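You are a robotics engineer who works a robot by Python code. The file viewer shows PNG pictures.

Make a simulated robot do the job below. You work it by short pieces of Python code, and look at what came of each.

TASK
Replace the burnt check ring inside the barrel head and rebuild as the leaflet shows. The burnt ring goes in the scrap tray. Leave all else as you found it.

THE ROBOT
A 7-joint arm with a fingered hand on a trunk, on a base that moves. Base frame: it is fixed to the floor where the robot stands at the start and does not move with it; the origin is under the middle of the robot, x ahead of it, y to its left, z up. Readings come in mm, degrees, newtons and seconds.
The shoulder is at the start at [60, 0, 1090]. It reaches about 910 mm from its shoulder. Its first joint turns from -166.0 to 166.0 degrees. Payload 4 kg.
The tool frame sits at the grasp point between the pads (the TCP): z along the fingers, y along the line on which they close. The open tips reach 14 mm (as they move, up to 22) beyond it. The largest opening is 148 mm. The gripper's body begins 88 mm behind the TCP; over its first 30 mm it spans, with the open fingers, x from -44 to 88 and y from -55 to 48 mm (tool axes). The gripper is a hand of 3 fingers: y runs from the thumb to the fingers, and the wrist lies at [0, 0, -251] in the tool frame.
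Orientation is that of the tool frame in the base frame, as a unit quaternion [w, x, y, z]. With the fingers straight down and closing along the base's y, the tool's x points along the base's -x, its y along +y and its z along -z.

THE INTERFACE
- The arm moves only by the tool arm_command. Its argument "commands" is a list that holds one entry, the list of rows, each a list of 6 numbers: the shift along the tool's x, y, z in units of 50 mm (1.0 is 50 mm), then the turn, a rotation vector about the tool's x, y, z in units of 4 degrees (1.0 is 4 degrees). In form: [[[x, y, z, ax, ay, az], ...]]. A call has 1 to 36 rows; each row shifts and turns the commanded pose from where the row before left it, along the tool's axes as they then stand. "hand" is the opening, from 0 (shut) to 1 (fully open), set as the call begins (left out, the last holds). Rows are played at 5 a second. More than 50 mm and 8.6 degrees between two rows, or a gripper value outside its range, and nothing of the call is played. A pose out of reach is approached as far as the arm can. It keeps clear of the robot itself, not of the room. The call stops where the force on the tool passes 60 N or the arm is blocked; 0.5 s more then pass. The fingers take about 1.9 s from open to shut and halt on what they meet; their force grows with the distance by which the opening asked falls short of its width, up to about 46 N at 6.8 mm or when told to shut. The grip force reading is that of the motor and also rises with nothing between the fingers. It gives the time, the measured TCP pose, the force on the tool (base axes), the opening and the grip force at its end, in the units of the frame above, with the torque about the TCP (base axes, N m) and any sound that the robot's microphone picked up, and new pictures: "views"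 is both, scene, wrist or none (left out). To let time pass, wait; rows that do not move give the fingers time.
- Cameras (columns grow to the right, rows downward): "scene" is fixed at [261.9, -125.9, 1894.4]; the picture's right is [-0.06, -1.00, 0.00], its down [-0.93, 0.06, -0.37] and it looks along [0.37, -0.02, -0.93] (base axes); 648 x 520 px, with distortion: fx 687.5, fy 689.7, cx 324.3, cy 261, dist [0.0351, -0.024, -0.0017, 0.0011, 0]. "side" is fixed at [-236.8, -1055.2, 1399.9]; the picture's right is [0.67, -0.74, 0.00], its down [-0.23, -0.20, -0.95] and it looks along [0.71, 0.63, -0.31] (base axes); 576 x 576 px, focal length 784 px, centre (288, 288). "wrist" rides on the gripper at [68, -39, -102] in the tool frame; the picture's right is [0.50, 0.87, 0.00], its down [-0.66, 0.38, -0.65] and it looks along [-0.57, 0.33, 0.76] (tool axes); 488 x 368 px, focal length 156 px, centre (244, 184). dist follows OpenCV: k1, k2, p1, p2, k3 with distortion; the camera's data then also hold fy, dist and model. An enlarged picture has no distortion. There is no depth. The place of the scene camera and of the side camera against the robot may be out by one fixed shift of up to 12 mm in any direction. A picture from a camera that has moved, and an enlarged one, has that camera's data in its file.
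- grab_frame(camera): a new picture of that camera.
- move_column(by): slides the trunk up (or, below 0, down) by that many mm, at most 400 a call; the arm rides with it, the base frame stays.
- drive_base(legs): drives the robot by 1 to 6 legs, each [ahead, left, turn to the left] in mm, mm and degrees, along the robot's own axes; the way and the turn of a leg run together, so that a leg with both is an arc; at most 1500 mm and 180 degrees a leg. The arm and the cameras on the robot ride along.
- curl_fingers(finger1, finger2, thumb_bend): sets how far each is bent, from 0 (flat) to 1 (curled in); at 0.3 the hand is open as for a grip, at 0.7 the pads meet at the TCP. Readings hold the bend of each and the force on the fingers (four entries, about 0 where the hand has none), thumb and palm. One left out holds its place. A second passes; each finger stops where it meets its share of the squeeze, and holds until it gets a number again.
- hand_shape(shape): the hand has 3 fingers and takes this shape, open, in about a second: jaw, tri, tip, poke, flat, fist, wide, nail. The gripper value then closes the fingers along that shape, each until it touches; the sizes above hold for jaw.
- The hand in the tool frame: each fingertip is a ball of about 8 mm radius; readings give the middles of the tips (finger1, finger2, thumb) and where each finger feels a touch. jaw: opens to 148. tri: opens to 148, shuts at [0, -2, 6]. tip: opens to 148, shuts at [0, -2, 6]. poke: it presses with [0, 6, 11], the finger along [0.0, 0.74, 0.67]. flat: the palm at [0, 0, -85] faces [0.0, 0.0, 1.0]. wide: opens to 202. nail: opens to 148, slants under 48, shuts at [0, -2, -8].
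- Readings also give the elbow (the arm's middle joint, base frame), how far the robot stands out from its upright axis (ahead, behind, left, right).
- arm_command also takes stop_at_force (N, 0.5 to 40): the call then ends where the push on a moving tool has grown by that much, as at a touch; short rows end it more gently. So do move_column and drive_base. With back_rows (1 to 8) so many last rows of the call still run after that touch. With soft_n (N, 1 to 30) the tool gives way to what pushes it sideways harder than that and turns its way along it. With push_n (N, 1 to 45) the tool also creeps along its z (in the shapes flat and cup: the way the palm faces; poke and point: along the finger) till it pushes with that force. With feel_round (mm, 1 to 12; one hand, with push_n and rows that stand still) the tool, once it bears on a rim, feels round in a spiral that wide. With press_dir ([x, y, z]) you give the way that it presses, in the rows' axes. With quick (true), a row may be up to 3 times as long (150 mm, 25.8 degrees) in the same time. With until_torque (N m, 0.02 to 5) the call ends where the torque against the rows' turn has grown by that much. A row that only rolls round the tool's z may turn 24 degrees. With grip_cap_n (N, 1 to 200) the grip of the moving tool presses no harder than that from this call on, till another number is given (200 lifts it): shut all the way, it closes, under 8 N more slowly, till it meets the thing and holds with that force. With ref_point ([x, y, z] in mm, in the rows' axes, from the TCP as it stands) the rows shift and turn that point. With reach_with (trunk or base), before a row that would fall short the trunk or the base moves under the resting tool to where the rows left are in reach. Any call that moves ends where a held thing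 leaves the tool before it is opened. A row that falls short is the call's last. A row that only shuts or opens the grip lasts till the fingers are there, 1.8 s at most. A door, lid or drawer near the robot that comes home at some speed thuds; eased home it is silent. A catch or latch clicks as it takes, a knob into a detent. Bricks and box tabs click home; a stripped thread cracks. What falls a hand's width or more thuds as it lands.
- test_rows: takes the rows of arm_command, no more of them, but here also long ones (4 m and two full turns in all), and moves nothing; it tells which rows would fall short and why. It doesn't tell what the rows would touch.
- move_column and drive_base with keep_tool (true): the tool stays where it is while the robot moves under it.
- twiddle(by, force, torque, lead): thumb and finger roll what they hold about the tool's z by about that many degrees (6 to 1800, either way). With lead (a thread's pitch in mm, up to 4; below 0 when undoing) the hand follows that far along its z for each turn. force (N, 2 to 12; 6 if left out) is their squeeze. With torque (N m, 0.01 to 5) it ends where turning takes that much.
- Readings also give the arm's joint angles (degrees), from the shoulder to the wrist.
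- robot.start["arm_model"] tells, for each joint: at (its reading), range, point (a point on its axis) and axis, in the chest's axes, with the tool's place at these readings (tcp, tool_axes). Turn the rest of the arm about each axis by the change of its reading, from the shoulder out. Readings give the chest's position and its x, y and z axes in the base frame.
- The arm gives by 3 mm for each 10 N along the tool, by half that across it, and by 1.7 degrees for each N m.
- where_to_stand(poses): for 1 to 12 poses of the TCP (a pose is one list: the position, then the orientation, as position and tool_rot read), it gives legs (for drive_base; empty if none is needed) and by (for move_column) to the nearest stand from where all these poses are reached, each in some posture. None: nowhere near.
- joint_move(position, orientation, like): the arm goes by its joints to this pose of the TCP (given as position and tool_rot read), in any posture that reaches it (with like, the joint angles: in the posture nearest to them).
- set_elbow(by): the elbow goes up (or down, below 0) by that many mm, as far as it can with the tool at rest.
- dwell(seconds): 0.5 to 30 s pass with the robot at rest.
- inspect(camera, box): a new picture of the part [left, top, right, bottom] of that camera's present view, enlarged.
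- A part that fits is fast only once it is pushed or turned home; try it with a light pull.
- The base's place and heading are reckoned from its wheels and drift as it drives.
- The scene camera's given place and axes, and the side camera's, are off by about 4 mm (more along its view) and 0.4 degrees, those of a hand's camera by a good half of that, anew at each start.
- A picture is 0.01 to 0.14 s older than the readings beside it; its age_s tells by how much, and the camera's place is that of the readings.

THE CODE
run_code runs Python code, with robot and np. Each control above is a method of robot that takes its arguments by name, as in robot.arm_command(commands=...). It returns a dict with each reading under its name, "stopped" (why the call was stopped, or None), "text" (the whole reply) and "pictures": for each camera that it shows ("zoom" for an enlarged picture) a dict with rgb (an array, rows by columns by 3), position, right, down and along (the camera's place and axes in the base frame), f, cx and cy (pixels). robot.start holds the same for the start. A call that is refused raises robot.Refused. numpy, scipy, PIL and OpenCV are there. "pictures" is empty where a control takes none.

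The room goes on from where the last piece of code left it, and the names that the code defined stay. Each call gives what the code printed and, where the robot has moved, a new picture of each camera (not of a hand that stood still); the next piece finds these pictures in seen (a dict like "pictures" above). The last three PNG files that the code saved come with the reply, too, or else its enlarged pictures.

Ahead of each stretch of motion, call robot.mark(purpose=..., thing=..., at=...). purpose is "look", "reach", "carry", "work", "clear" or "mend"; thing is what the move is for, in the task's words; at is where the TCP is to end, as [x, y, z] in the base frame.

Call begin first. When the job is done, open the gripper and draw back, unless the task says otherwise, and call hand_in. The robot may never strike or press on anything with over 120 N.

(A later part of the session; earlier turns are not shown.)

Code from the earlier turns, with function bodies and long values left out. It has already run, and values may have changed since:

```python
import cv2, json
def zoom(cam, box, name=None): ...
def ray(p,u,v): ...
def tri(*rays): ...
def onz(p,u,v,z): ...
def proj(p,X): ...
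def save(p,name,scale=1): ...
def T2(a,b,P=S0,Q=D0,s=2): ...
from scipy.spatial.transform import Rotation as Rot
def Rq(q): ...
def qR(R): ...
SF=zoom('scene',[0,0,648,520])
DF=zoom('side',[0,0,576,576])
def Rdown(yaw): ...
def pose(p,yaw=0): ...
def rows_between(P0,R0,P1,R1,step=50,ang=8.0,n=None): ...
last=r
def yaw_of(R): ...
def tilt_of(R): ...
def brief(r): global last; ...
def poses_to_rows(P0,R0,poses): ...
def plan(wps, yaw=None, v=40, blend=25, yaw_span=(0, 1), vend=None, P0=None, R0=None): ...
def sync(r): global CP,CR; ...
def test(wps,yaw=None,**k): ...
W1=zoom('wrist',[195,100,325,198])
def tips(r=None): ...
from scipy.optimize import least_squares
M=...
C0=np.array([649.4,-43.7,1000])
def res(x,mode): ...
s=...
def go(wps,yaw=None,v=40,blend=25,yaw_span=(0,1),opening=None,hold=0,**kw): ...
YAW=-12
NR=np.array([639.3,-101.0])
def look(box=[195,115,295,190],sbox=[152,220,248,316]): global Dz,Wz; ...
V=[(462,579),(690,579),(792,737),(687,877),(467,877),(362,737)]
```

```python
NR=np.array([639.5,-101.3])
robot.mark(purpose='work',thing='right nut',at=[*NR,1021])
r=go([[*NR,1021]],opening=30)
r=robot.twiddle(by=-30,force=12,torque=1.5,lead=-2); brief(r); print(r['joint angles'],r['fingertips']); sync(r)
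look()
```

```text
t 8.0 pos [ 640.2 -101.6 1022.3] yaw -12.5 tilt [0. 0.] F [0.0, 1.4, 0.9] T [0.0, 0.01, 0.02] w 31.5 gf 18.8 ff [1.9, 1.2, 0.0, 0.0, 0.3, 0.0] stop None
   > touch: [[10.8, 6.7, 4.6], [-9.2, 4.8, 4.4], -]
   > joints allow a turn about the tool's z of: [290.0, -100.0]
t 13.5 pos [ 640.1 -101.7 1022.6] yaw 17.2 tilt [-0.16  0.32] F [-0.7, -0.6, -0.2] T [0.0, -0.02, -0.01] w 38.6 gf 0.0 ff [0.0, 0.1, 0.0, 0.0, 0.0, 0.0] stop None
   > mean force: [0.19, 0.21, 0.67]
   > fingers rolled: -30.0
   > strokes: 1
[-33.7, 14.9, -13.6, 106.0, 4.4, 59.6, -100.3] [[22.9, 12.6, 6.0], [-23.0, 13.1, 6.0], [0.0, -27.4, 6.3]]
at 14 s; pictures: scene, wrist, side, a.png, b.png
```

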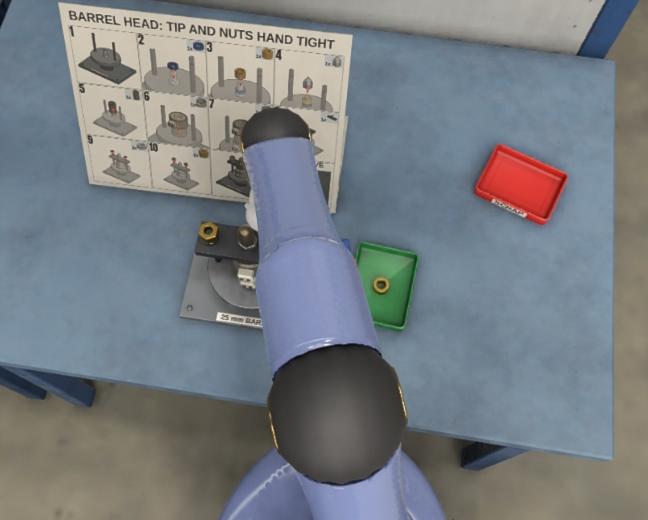

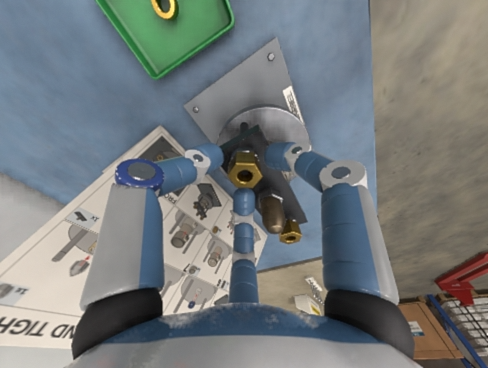

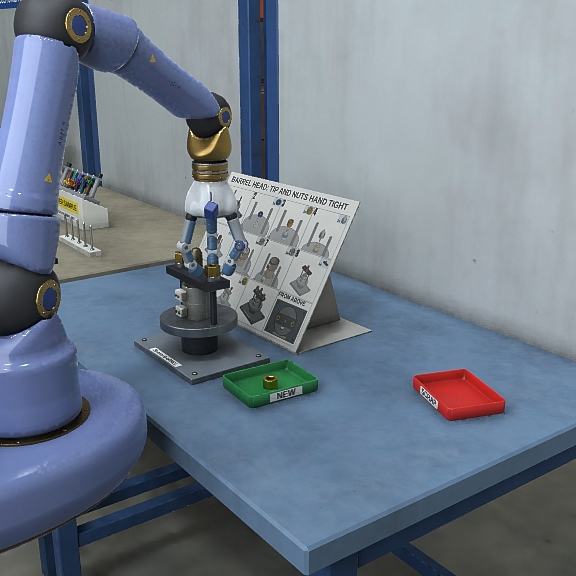

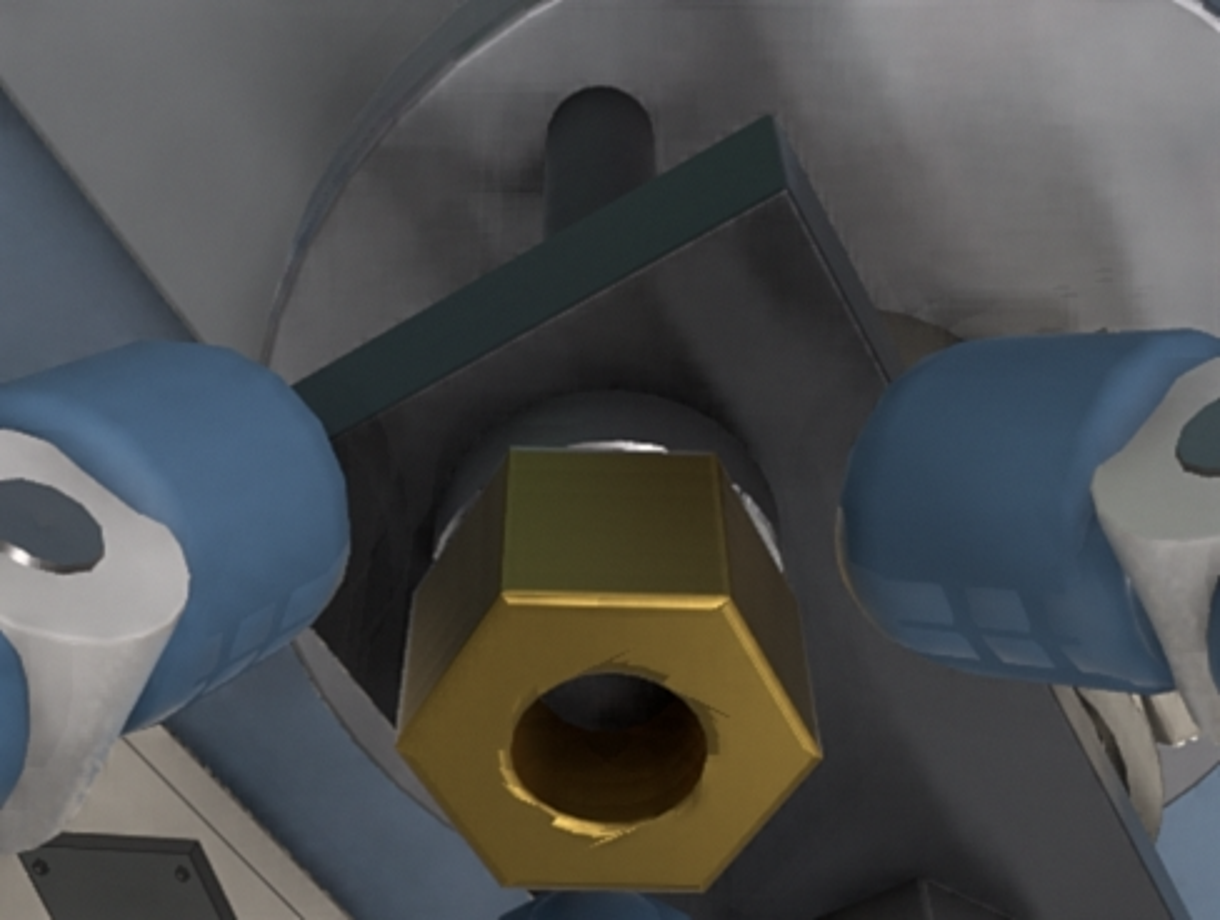

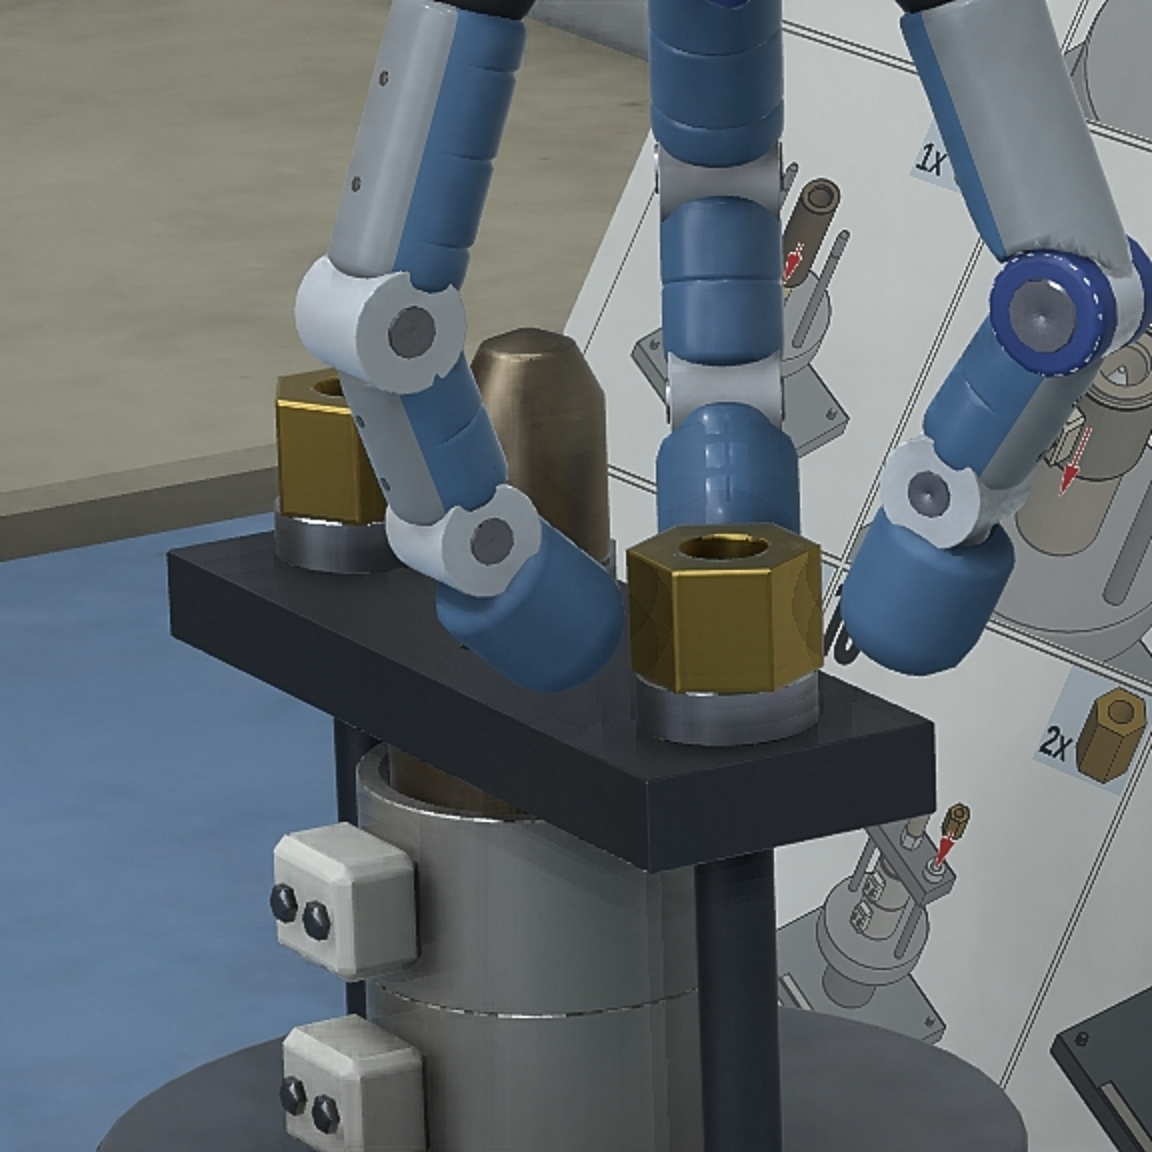

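```python
Z6=[0.]*6
def roll_rows(dyaw):
    n=int(np.ceil(abs(dyaw)/23.5)); return [[0,0,0,0,0,-dyaw/n/4]]*n
def zrow(dz): return [0,0,-dz/50,0,0,0]
def short(r,tag=''):
    global last
    last=r; R=Rq(r['tool_rot'])
    extra=[l for l in r['text'].split('\n') if 'sound' in l.lower() or 'click' in l.lower() or 'thud' in l.lower() or 'crack' in l.lower()]
    print(tag,'t',r['time_s'],np.array(r['position']),'yaw %.1f'%yaw_of(R),'F',r['wrist_force'],'T',r['torque'],'w',r['width'],'gf',r['gripper_force'],'ff',r['finger forces'],r['stopped'] or '',extra or '')
def back(dyaw,dz=0,op=40):
    rows=[zrow(dz) if dz else Z6]+roll_rows(dyaw)
    r=robot.arm_command(commands=[rows],hand=op/148); short(r,'back'); return r
def turn(dyaw,dz=0,cap=18,**kw):
    rows=[Z6]+([zrow(dz)] if dz else [])+roll_rows(dyaw)
    r=robot.arm_command(commands=[rows],hand=0.1,grip_cap_n=cap,**kw); short(r,'turn'); return r
Dref=zoom('side',[196,255,228,287])
r=back(-60,-1.0)
r=turn(60,1.3)
print(r['text'])
look()
```

```text
back t 14.8 [ 640.  -101.5 1021.8] yaw -42.6 F [0.2, -0.6, 0.4] T [-0.03, 0.02, 0.01] w 40.1 gf 0.1 ff [0.1, 0.0, 0.0, 0.1, 0.0, 0.0]  
turn t 16.9 [ 640.9 -101.5 1022.1] yaw 17.8 F [-0.3, 2.6, -0.6] T [0.02, 0.0, -0.04] w 22.4 gf 17.8 ff [14.3, 15.1, 0.0, 0.1, 13.8, 0.0]  
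time_s: 16.9
position: [640.9, -101.5, 1022.1]
tool_rot: [0.0, -0.155, 0.988, 0.002]
wrist_force: [-0.3, 2.6, -0.6]
torque: [0.02, 0.0, -0.04]
width: 22.4
gripper_force: 17.8
shape: tip
bend: [0.65, 0.66, 0.64]
finger forces: [14.3, 15.1, 0.0, 0.1, 13.8, 0.0]
fingertips: [[15.0, 8.8, 4.9], [-13.8, 9.2, 4.8], [-0.1, -16.9, 4.2]]
touch: [[11.2, 5.8, 5.2], [-10.3, 5.8, 5.1], [-0.3, -11.2, 5.0]]
joint angles: [-30.8, 14.8, -10.2, 106.1, 3.3, 59.4, -100.0]
elbow: [349.3, -144.7, 1406.9]
joints allow a turn about the tool's z of: [320.0, -80.0]
trunk travel left (down, up): [-525.0, 65.0]
robot x, y, heading: [169.8, -168.8, -11.2]
stands out: [498.0, 343.0, 326.0, 293.0]
chest position: [171.5, -167.4, 1089.5]
chest axes: [[0.9802, -0.1978, 0.0], [0.1978, 0.9802, -0.0004], [0.0001, 0.0004, 1.0]]
at 17 s; pictures: scene, wrist, side, a.png, b.png
```

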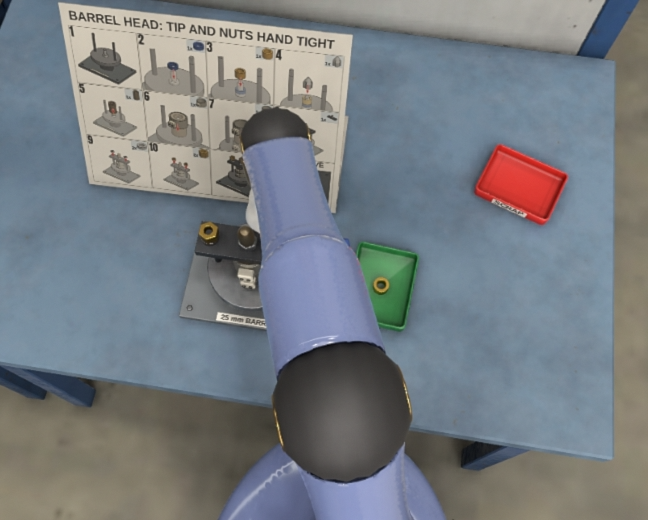

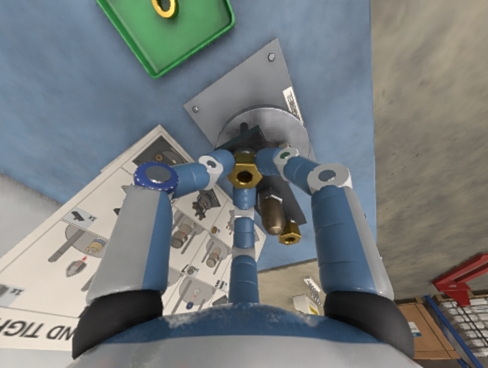

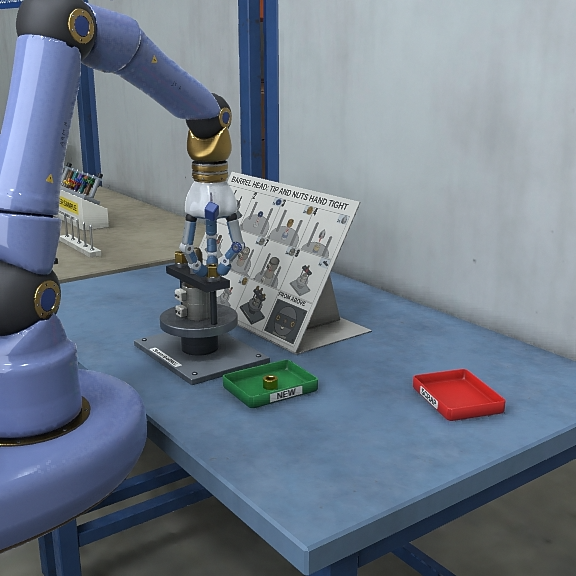

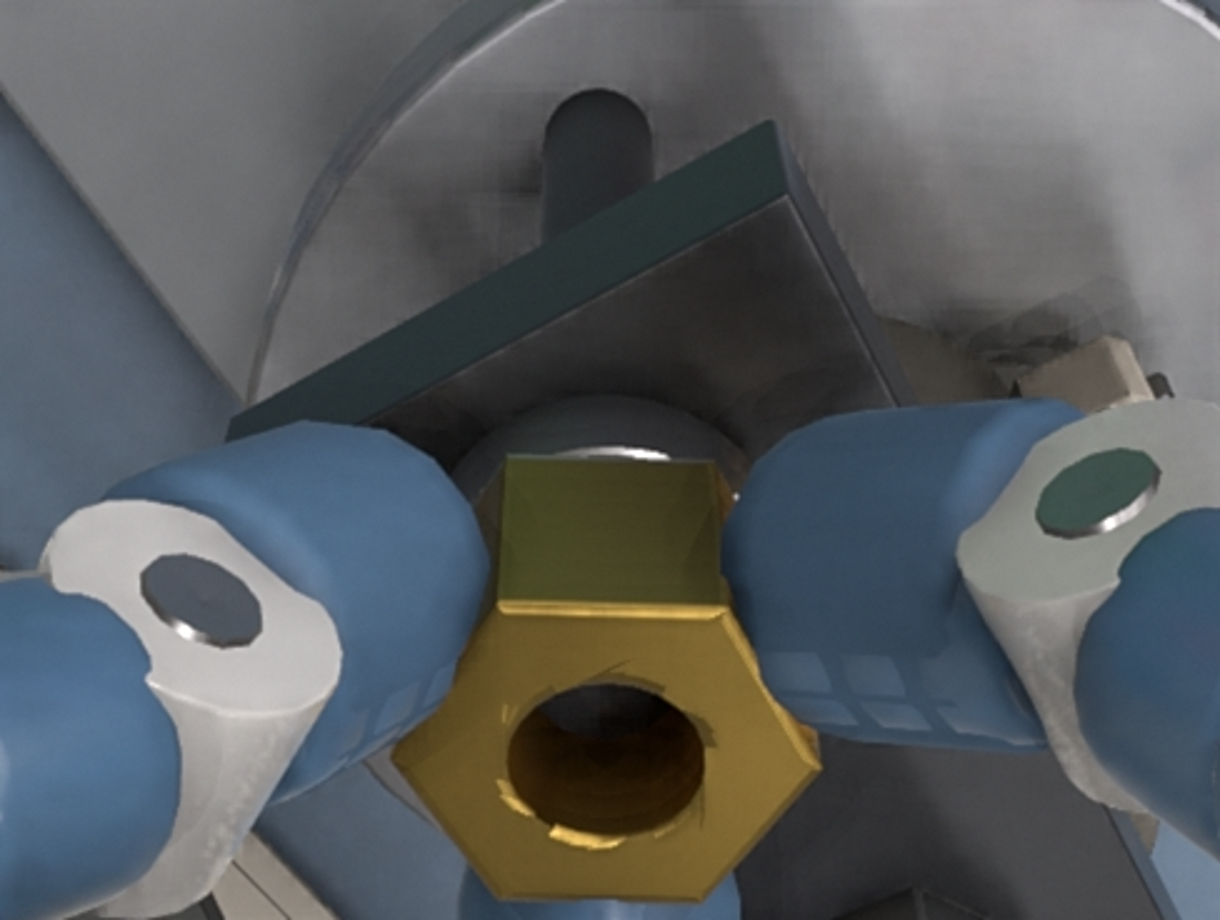

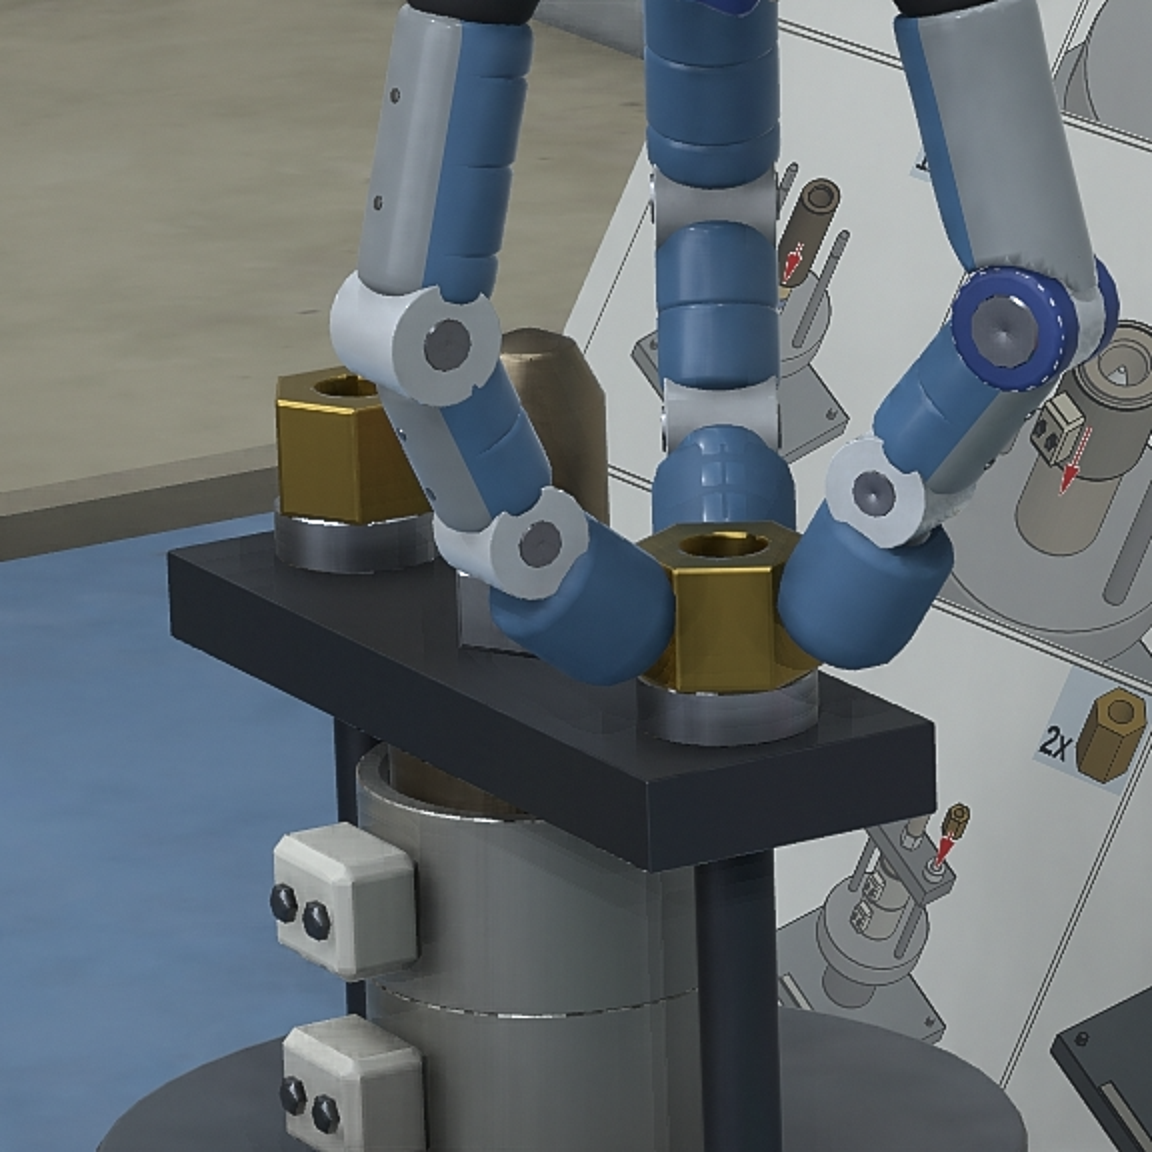

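```python
def gold_top(cam_box,col,z0=None):
    p=zoom('side',cam_box); im=p['rgb'].astype(float)
    return p,im
def shift_of(ref,cur,roi):
    x0,y0,x1,y1=roi
    a=cv2.cvtColor(ref,cv2.COLOR_RGB2GRAY).astype(np.float32); b=cv2.cvtColor(cur,cv2.COLOR_RGB2GRAY).astype(np.float32)
    t=a[y0:y1,x0:x1]; m=cv2.matchTemplate(b,t,cv2.TM_CCOEFF_NORMED); _,mx,_,loc=cv2.minMaxLoc(m)
    x,y=loc; dy=0
    if 0<y<m.shape[0]-1: dy=0.5*(m[y-1,x]-m[y+1,x])/(m[y-1,x]-2*m[y,x]+m[y+1,x])
    return x-x0,y+dy-y0,mx
BOXR=[152,220,248,316]
ref=Dz['rgb'].copy()
def riseR():
    c=zoom('side',BOXR)['rgb']; dx,dy,mx=shift_of(ref,c,(337,264,388,296)); print('   nut dx %.2f rise %.2f (%.2f)'%(dx/3.45,-dy/3.45/0.962,mx)); return -dy/3.45/0.962
for i in range(5):
    r=back(-60,-1.5 if i else -1.2); 
    r=turn(60,1.8,cap=14); riseR()
    if r['stopped']: break
look()
```

```text
back t 18.2 [ 640.6 -102.2 1020.8] yaw -42.7 F [-0.1, -0.4, -0.1] T [-0.02, -0.02, 0.03] w 43.1 gf 0.1 ff [0.0, 0.0, 0.0, 0.1, 0.1, 0.1]  
turn t 20.3 [ 640.8 -100.9 1022.1] yaw 17.4 F [-1.8, 0.4, -3.1] T [-0.02, 0.06, 0.02] w 24.2 gf 14.2 ff [10.4, 9.6, 0.0, 0.0, 9.7, 0.0]  
   nut dx 0.00 rise 0.18 (0.73)
back t 21.6 [ 641.  -101.7 1020.8] yaw -42.8 F [0.3, -0.3, -0.9] T [0.0, 0.0, -0.01] w 41.1 gf 0.0 ff [0.0, 0.0, 0.0, 0.1, 0.1, 0.1]  
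turn t 23.7 [ 641.2 -101.4 1020.7] yaw 17.6 F [-0.5, 1.6, -4.8] T [0.05, -0.03, -0.02] w 20.4 gf 14.2 ff [12.0, 12.2, 0.0, 0.0, 11.5, 0.0]  
   nut dx -0.29 rise 0.52 (0.81)
back t 25.1 [ 640.6 -101.9 1021.3] yaw -42.9 F [0.0, -0.6, -0.7] T [-0.01, -0.02, 0.0] w 39.7 gf 0.1 ff [0.1, 0.1, 0.0, 0.0, 0.0, 0.0]  
turn t 27.1 [ 641.2 -101.6 1023. ] yaw 17.5 F [-0.4, 1.3, -4.3] T [-0.02, -0.04, 0.01] w 20.2 gf 14.3 ff [11.8, 10.6, 0.1, 0.0, 12.0, 0.0]  
   nut dx -0.29 rise 0.82 (0.83)
back t 28.3 [ 641.6 -101.4 1022.8] yaw -42.6 F [-1.0, 0.8, 0.5] T [0.02, 0.03, 0.0] w 44.4 gf 0.0 ff [0.0, 0.1, 0.0, 0.1, 0.0, 0.0]  
turn t 30.4 [ 641.6 -101.4 1023. ] yaw 17.7 F [-1.2, 3.1, -4.9] T [0.02, -0.01, -0.05] w 24.4 gf 14.6 ff [10.5, 9.4, 0.0, 0.0, 8.5, 0.0]  
   nut dx -0.87 rise 1.13 (0.86)
back t 31.7 [ 640.4 -101.6 1022.6] yaw -42.7 F [-0.3, 0.3, -0.3] T [0.01, 0.03, 0.0] w 40.5 gf 0.1 ff [0.0, 0.1, 0.1, 0.0, 0.1, 0.0]  
turn t 33.6 [ 640.5 -101.3 1023. ] yaw 17.8 F [-1.1, 1.3, -1.1] T [-0.03, 0.0, -0.01] w 22.6 gf 13.3 ff [11.9, 10.8, 0.1, 0.1, 11.4, 0.0]  
   nut dx -0.29 rise 1.43 (0.83)
at 34 s; pictures: scene, wrist, side, a.png, b.png
```

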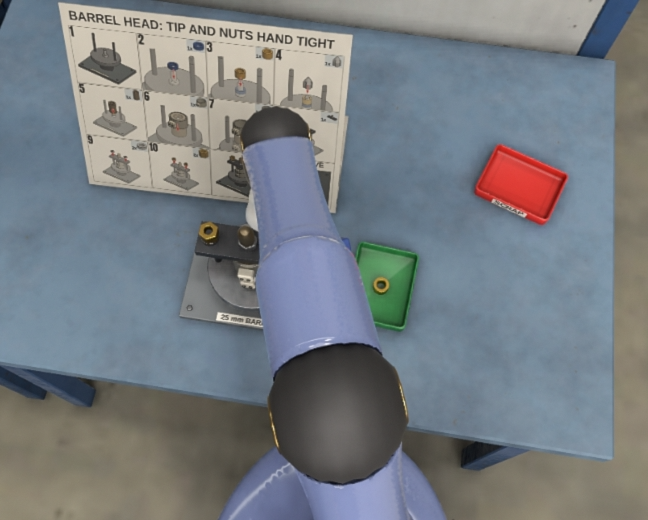

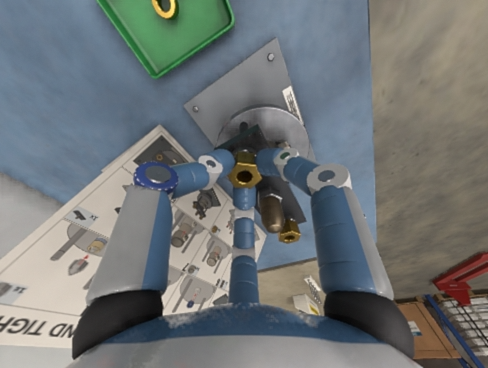

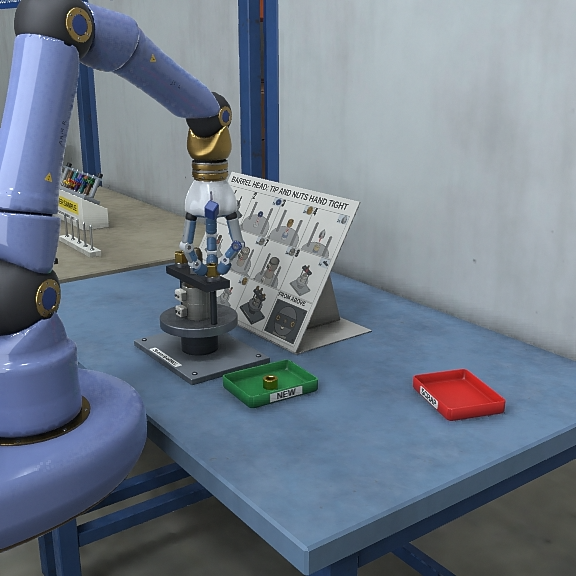

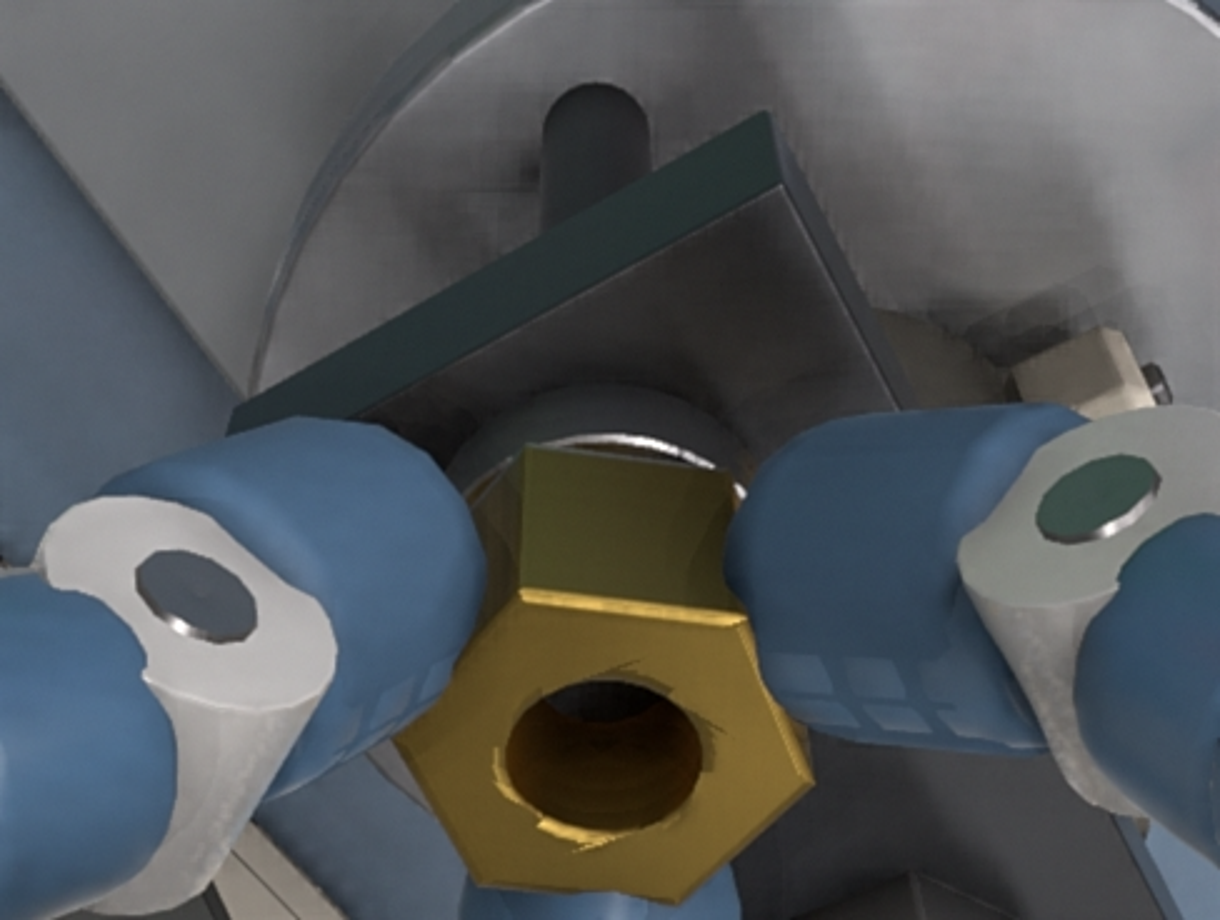

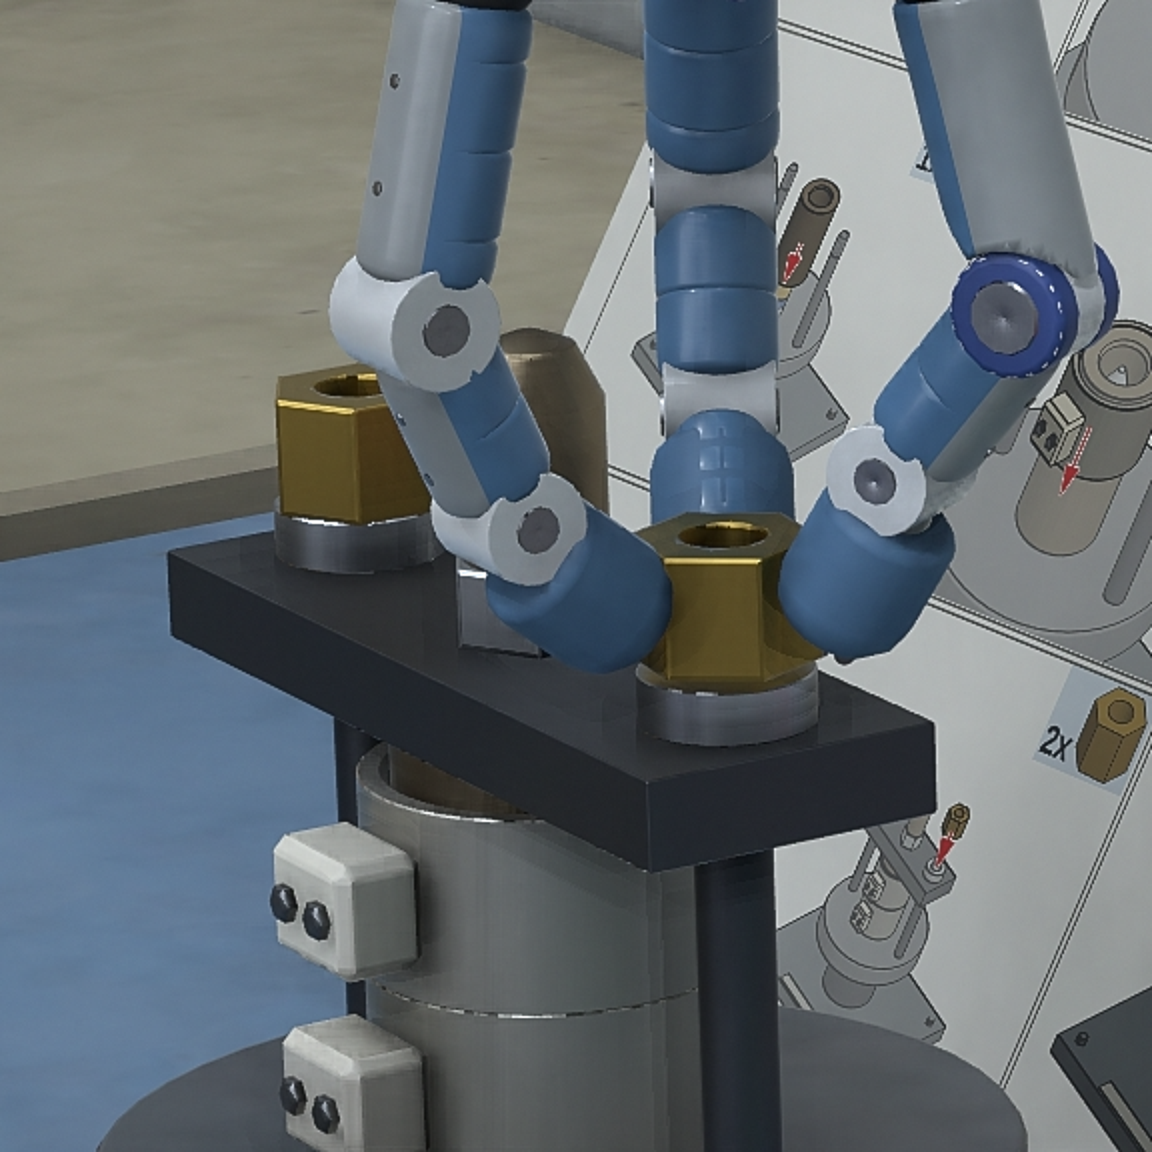

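```python
def riseR():
    c=zoom('side',BOXR)['rgb']; dx,dy,mx=shift_of(ref,c,(338,264,386,284)); h=-dy/3.45/0.962; print('   nut dx %.2f rise %.2f (%.2f)'%(dx/3.45,h,mx)); return h
h=riseR(); nstroke=6
for i in range(12):
    r=back(-60,-1.7,op=39)
    r=turn(60,2.0,cap=14); nstroke+=1
    h2=riseR(); d=h2-h; h=h2
    if r['stopped'] or abs(d-0.3)>0.3: break
print(nstroke)
look()
```

```text
nut dx 0.00 rise 1.50 (0.88)
back t 34.9 [ 639.8 -100.8 1024.2] yaw -42.6 F [-0.6, 0.3, -0.2] T [0.01, 0.0, 0.01] w 41.5 gf 0.1 ff [0.0, 0.0, 0.0, 0.0, 0.0, 0.1]  
turn t 37.0 [ 640.3 -101.5 1022.6] yaw 17.7 F [-0.5, 0.5, -1.5] T [0.01, 0.0, 0.02] w 24.7 gf 9.8 ff [10.9, 9.2, 0.1, 0.1, 10.1, 0.0]  
   nut dx 0.00 rise 1.80 (0.91)
back t 38.3 [ 640.7 -102.2 1022.9] yaw -42.7 F [0.0, 0.3, 0.1] T [0.01, 0.04, -0.01] w 40.0 gf 0.1 ff [0.1, 0.0, 0.1, 0.0, 0.0, 0.1]  
turn t 40.3 [ 640.9 -101.7 1023. ] yaw 17.6 F [-1.1, 0.2, -3.3] T [-0.01, 0.0, 0.0] w 20.1 gf 14.0 ff [12.6, 10.2, 0.0, 0.0, 11.7, 0.0]  
   nut dx 0.00 rise 2.10 (0.89)
back t 41.6 [ 641.3 -101.3 1022.9] yaw -42.6 F [-0.4, 0.2, 1.0] T [-0.01, 0.02, 0.03] w 42.1 gf 0.0 ff [0.0, 0.1, 0.1, 0.0, 0.1, 0.1]  
turn t 43.5 [ 640.6 -100.2 1023.8] yaw 18.1 F [-1.7, 2.7, -3.2] T [0.02, 0.01, -0.05] w 24.8 gf 13.8 ff [10.9, 10.1, 0.0, 0.0, 8.7, 0.1]  
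   nut dx 0.00 rise 2.39 (0.90)
back t 44.8 [ 641.2 -102.1 1023.8] yaw -42.7 F [-0.3, 0.1, -0.3] T [-0.02, -0.01, -0.02] w 38.8 gf 0.0 ff [0.0, 0.0, 0.1, 0.1, 0.0, 0.0]  
turn t 46.7 [ 640.5 -101.9 1026.3] yaw 17.9 F [0.0, 2.6, 0.0] T [0.04, 0.01, -0.05] w 23.4 gf 14.0 ff [11.1, 11.0, 0.0, 0.0, 9.5, 0.1]  
   nut dx 0.00 rise 2.67 (0.84)
back t 48.0 [ 640.  -101.9 1023.5] yaw -42.8 F [0.2, -0.3, 0.5] T [-0.02, -0.02, 0.04] w 39.8 gf 0.1 ff [0.1, 0.1, 0.1, 0.0, 0.1, 0.0]  
turn t 50.1 [ 640.2 -101.5 1023.5] yaw 17.6 F [-1.8, 1.2, -3.5] T [0.0, 0.01, 0.0] w 23.3 gf 13.5 ff [11.2, 9.8, 0.1, 0.0, 9.4, 0.0]  
   nut dx -0.29 rise 3.00 (0.89)
back t 51.4 [ 640.7 -101.6 1026.3] yaw -42.8 F [0.7, -0.1, -0.5] T [0.0, 0.0, 0.0] w 38.9 gf 0.0 ff [0.0, 0.1, 0.0, 0.0, 0.1, 0.0]  
turn t 53.3 [ 640.4 -101.2 1026.6] yaw 18.1 F [-0.4, 2.8, -2.3] T [0.03, 0.03, -0.05] w 24.6 gf 13.8 ff [11.8, 11.2, 0.0, 0.1, 9.8, 0.1]  
   nut dx -0.29 rise 3.28 (0.86)
back t 54.5 [ 640.9 -101.9 1025. ] yaw -42.8 F [-0.2, -0.9, -0.1] T [-0.03, -0.01, -0.03] w 41.1 gf 0.0 ff [0.0, 0.0, 0.1, 0.1, 0.1, 0.0]  
turn t 56.5 [ 641.1 -101.4 1025.5] yaw 17.7 F [-1.2, 1.2, -6.3] T [0.01, 0.0, -0.01] w 21.9 gf 14.1 ff [11.7, 10.2, 0.1, 0.1, 10.5, 0.0]  
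   nut dx 0.00 rise 3.58 (0.85)
back t 57.8 [ 641.1 -101.2 1025.9] yaw -42.7 F [0.0, 0.5, 1.3] T [-0.02, 0.04, -0.01] w 41.5 gf 0.1 ff [0.0, 0.0, 0.0, 0.1, 0.1, 0.0]  
turn t 60.0 [ 640.9 -100.9 1025.5] yaw 17.7 F [-2.6, 1.1, -3.3] T [0.0, -0.03, -0.04] w 25.2 gf 14.2 ff [11.3, 8.2, 0.0, 0.0, 9.4, 0.0]  
   nut dx -0.29 rise 3.90 (0.86)
back t 61.3 [ 641.2 -101.5 1026.4] yaw -42.6 F [0.0, -0.1, 0.5] T [0.0, 0.0, 0.02] w 39.9 gf 0.0 ff [0.0, 0.0, 0.1, 0.1, 0.0, 0.1]  
turn t 63.5 [ 641.  -101.2 1026.4] yaw 17.8 F [0.4, 3.2, -0.4] T [-0.02, 0.02, -0.03] w 24.3 gf 14.5 ff [11.2, 10.5, 0.0, 0.0, 9.2, 0.0]  
   nut dx -0.29 rise 4.18 (0.85)
back t 64.7 [ 639.6 -103.  1026.2] yaw -42.7 F [-0.2, -0.5, 0.0] T [0.02, -0.02, -0.01] w 40.7 gf 0.0 ff [0.0, 0.0, 0.0, 0.1, 0.1, 0.1]  
turn t 66.6 [ 640.1 -101.4 1026.7] yaw 17.8 F [-1.0, 3.5, -5.2] T [-0.05, 0.0, -0.01] w 25.3 gf 13.8 ff [11.1, 10.1, 0.0, 0.0, 8.6, 0.1]  
   nut dx -0.29 rise 4.46 (0.83)
back t 67.7 [ 640.6 -101.3 1027. ] yaw -42.6 F [-0.6, 1.2, -0.4] T [0.0, -0.01, 0.01] w 40.0 gf 0.1 ff [0.1, 0.0, 0.0, 0.1, 0.0, 0.1]  
turn t 70.3 [ 640.7 -101.3 1026.4] yaw 17.8 F [-0.7, 2.4, -2.7] T [0.01, -0.03, -0.06] w 25.4 gf 14.4 ff [10.5, 10.7, 0.0, 0.1, 8.2, 0.1]  
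   nut dx -0.58 rise 4.79 (0.87)
back t 71.6 [ 640.6 -102.1 1026.9] yaw -42.6 F [-0.2, 0.4, 0.0] T [0.02, -0.01, 0.01] w 39.8 gf 0.0 ff [0.1, 0.1, 0.1, 0.1, 0.1, 0.0]  
turn t 73.6 [ 641.4 -102.2 1028.6] yaw 17.7 F [-0.9, 2.5, -0.3] T [0.01, -0.02, 0.01] w 22.2 gf 13.2 ff [13.8, 12.8, 0.1, 0.0, 11.0, 0.0]  
   nut dx 0.87 rise 7.84 (0.89)
18
at 74 s; pictures: scene, wrist, side, a.png, b.png
```

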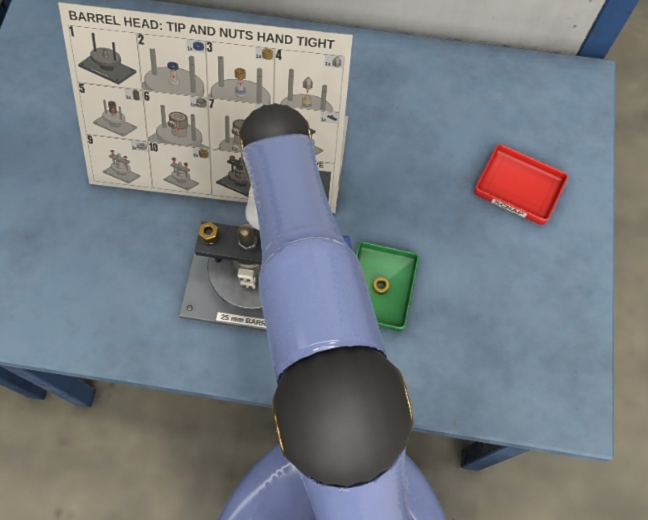

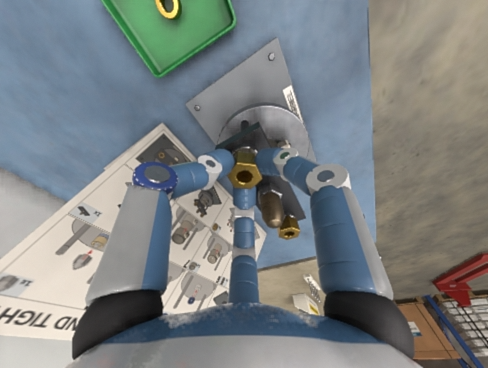

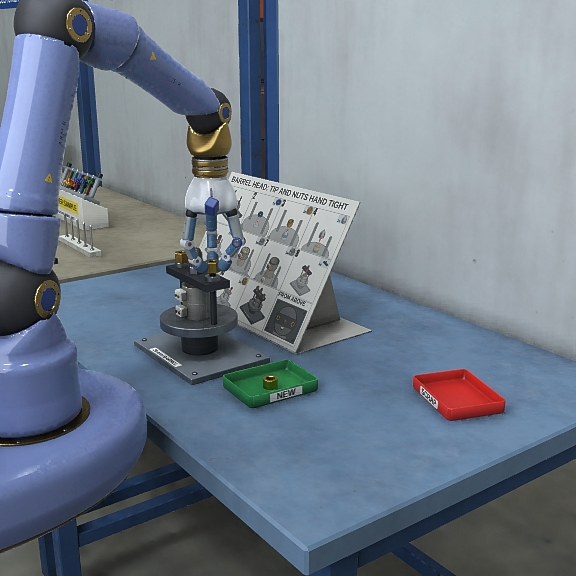

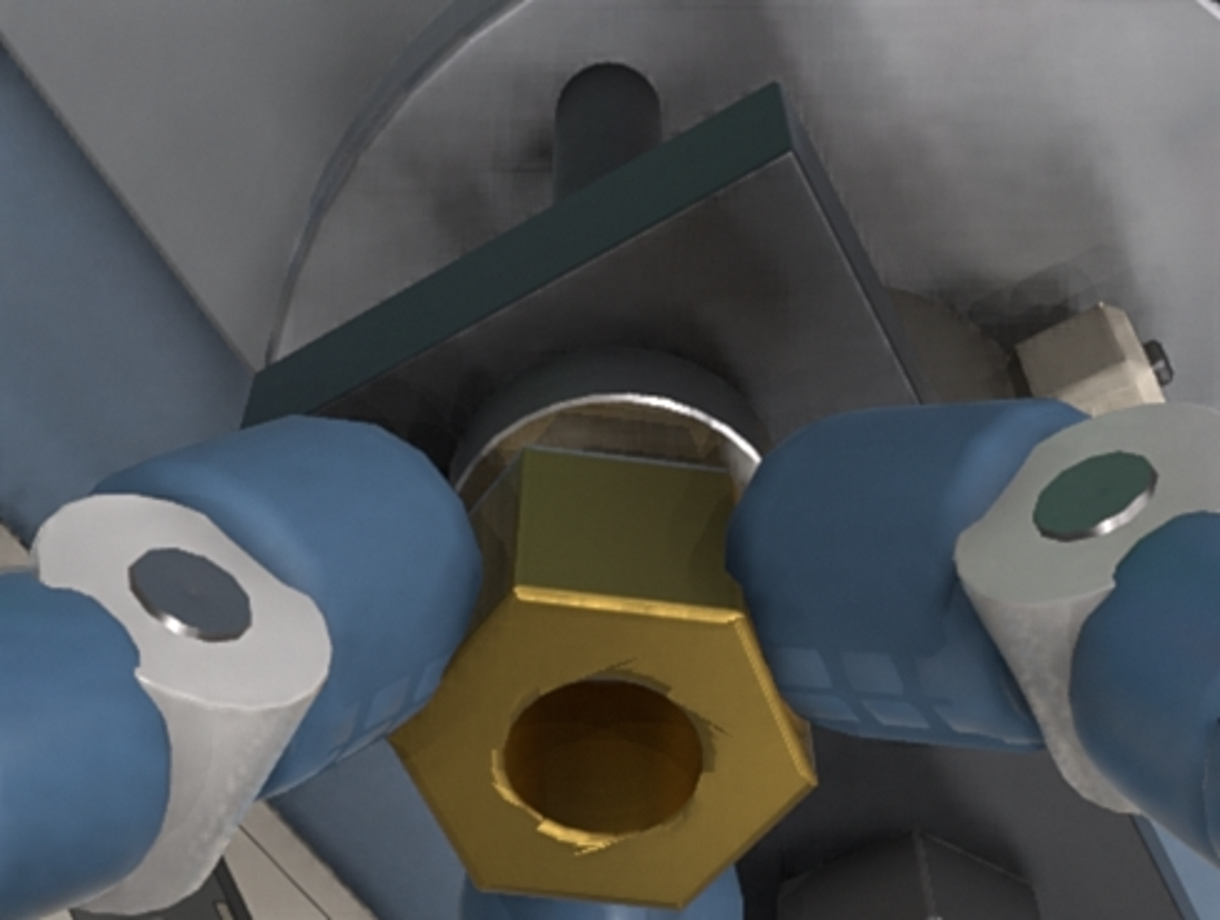

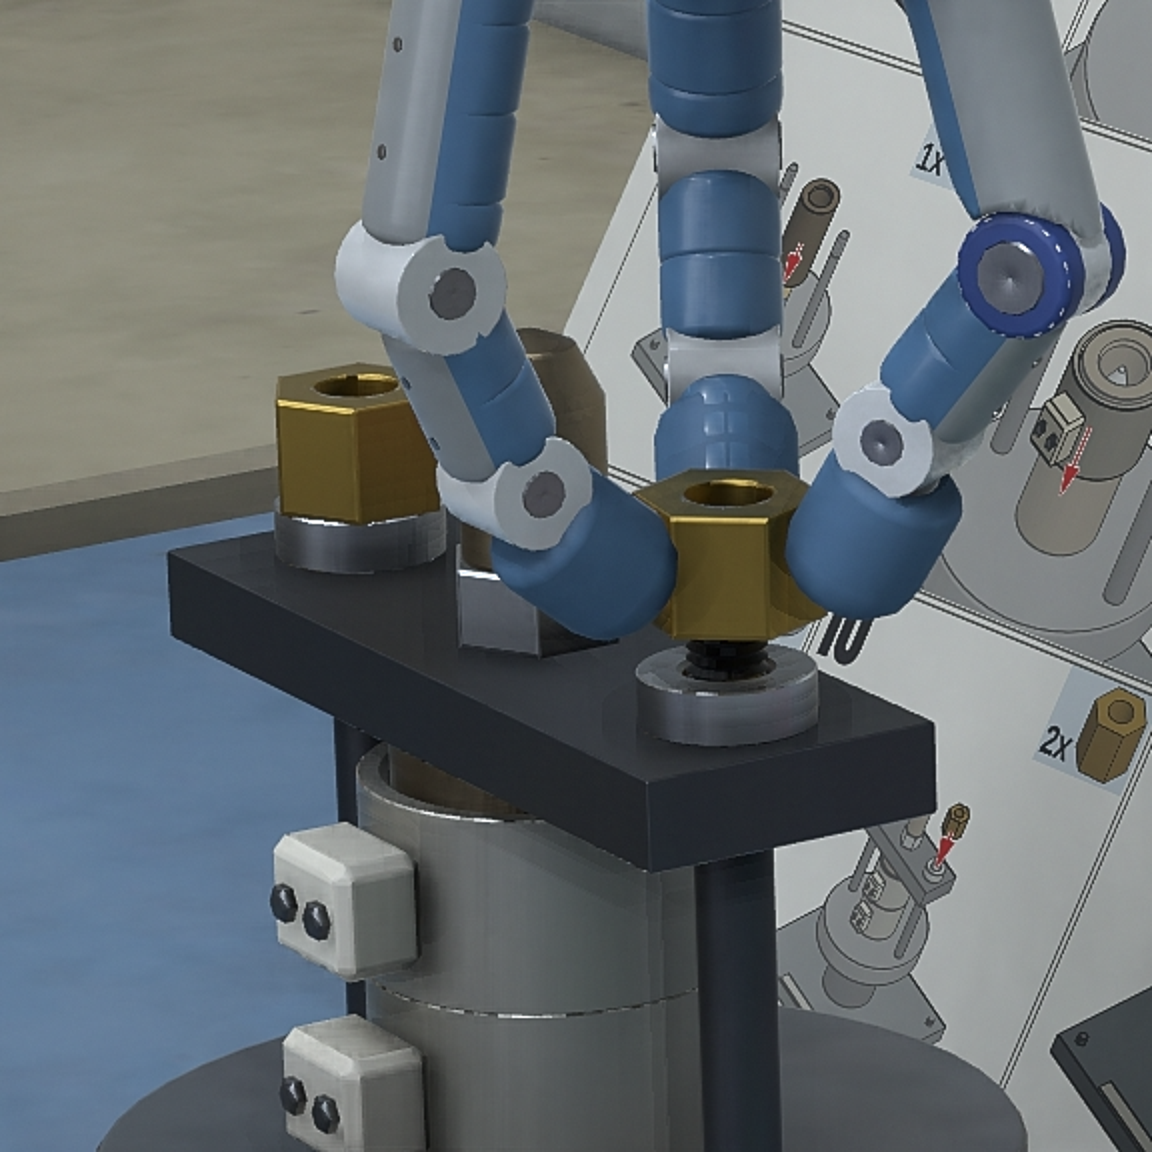

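```python
EN=np.array([np.cos(np.radians(-12.3)),np.sin(np.radians(-12.3))]); ET=np.array([-EN[1],EN[0]])
def nt(n,t): return n*EN+t*ET
def to_nt(p): return np.array([np.dot(p[:2],EN),np.dot(p[:2],ET)])
CP=np.array([640.7,-101.6,1029.0]); YAW=17.6; CR=Rdown(YAW)
def go(wps,yaw=None,v=45,blend=25,yaw_span=(0,1),opening=None,hold=0,pre=0,**kw):
    global CP,CR,YAW
    if yaw is None: yaw=YAW
    rows,(Q,S)=plan(wps,yaw,v,blend,yaw_span)
    rows=[Z6]*pre+rows+[Z6]*hold
    assert len(rows)<=36,len(rows)
    if opening is not None: kw['hand']=opening/148.
    r=robot.arm_command(commands=[rows],**kw)
    YAW=yaw
    if r['stopped'] or 'push_n' in kw or 'soft_n' in kw: sync(r)
    else: CP,CR=Q,S
    brief(r); print('   meas-cmd',np.array(r['position'])-CP,'joints',r['joint angles']); return r
def down(dz,step=1.5,force=3,**kw):
    global CP
    n=int(np.ceil(dz/step)); r=robot.arm_command(commands=[[zrow(-dz/n)]*n],stop_at_force=force,**kw)
    if r['stopped']: CP=np.array([CP[0],CP[1],r['position'][2]])
    else: CP=CP+[0,0,-dz]
    brief(r); return r
SP={'nutR':nt(535,-228),'washR':nt(620,-228),'nutL':nt(535,-312),'washL':nt(620,-312),'tip':nt(705,-232),'barrel':nt(715,-325),'band1':nt(545,-405),'band2':nt(655,-412)}
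for k,v in SP.items(): print(k,v,proj(SF,[*v,840]),proj(DF,[*v,840]))
s=SP['nutR']
wps=[[640.7,-101.6,1062],[600,-180,1055],[*s,930],[*s,866]]
test(wps,17.6,v=45)
robot.mark(purpose='carry',thing='right nut',at=[*s,856])
r=go(wps,17.6,blend=30)
def zs(X,half=48,cam='side'):
    P=DF if cam=='side' else SF
    u,v=proj(P,X); w,h=(half,half) if cam=='side' else (half*648/520,half)
    W_,H_=(576,576) if cam=='side' else (648,520)
    u=min(max(u,w),W_-w); v=min(max(v,h),H_-h)
    return zoom(cam,[int(round(u-w)),int(round(v-h)),int(round(u+w)),int(round(v+h))])
def look(box=[195,115,295,190],X=None,half=48):
    global Wz,Dz
    Wz=zoom('wrist',box); save(Wz,'a.png',2.5)
    Dz=zs(np.array(last['position'])-[0,0,15] if X is None else X,half); save(Dz,'b.png',2)
look()
```

```text
nutR [ 474.15 -336.74] [452.74 375.82] [245.85 442.5 ]
washR [ 557.2  -354.85] [457.18 323.13] [293.36 426.12]
nutL [ 456.25 -418.81] [507.57 383.98] [279.44 467.24]
washL [ 539.3  -436.92] [510.48 330.83] [328.29 448.87]
tip [ 639.39 -376.86] [463.84 273.68] [338.83 411.96]
barrel [ 629.35 -469.86] [521.58 276.02] [384.14 433.51]
band1 [ 446.21 -511.81] [568.99 386.62] [327.91 495.82]
band2 [ 552.2  -542.08] [574.94 318.86] [395.   471.44]
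12 every row is in reach
fingertips at the last pose, as now bent (base frame): [[457.0, -333.0, 860.0], [484.0, -324.0, 860.0], [479.0, -353.0, 860.0]]
t 76.5 pos [ 477.4 -335.3  865. ] yaw 17.5 tilt [-0.03  0.23] F [0.0, 0.6, -0.5] T [0.0, 0.01, -0.01] w 22.2 gf 10.0 ff [9.7, 9.3, 0.0, 0.1, 9.5, 0.1] stop None
   > touch: [[11.1, 5.8, 5.0], [-9.7, 6.3, 5.6], [-1.4, -12.8, 4.7]]
   > joints allow a turn about the tool's z of: [360.0, -100.0]
   meas-cmd [ 3.25  1.44 -1.  ] joints [-2.7, 18.6, -25.6, 140.5, 20.1, 24.1, -159.2]
at 76 s; pictures: scene, wrist, side, a.png, b.png
```

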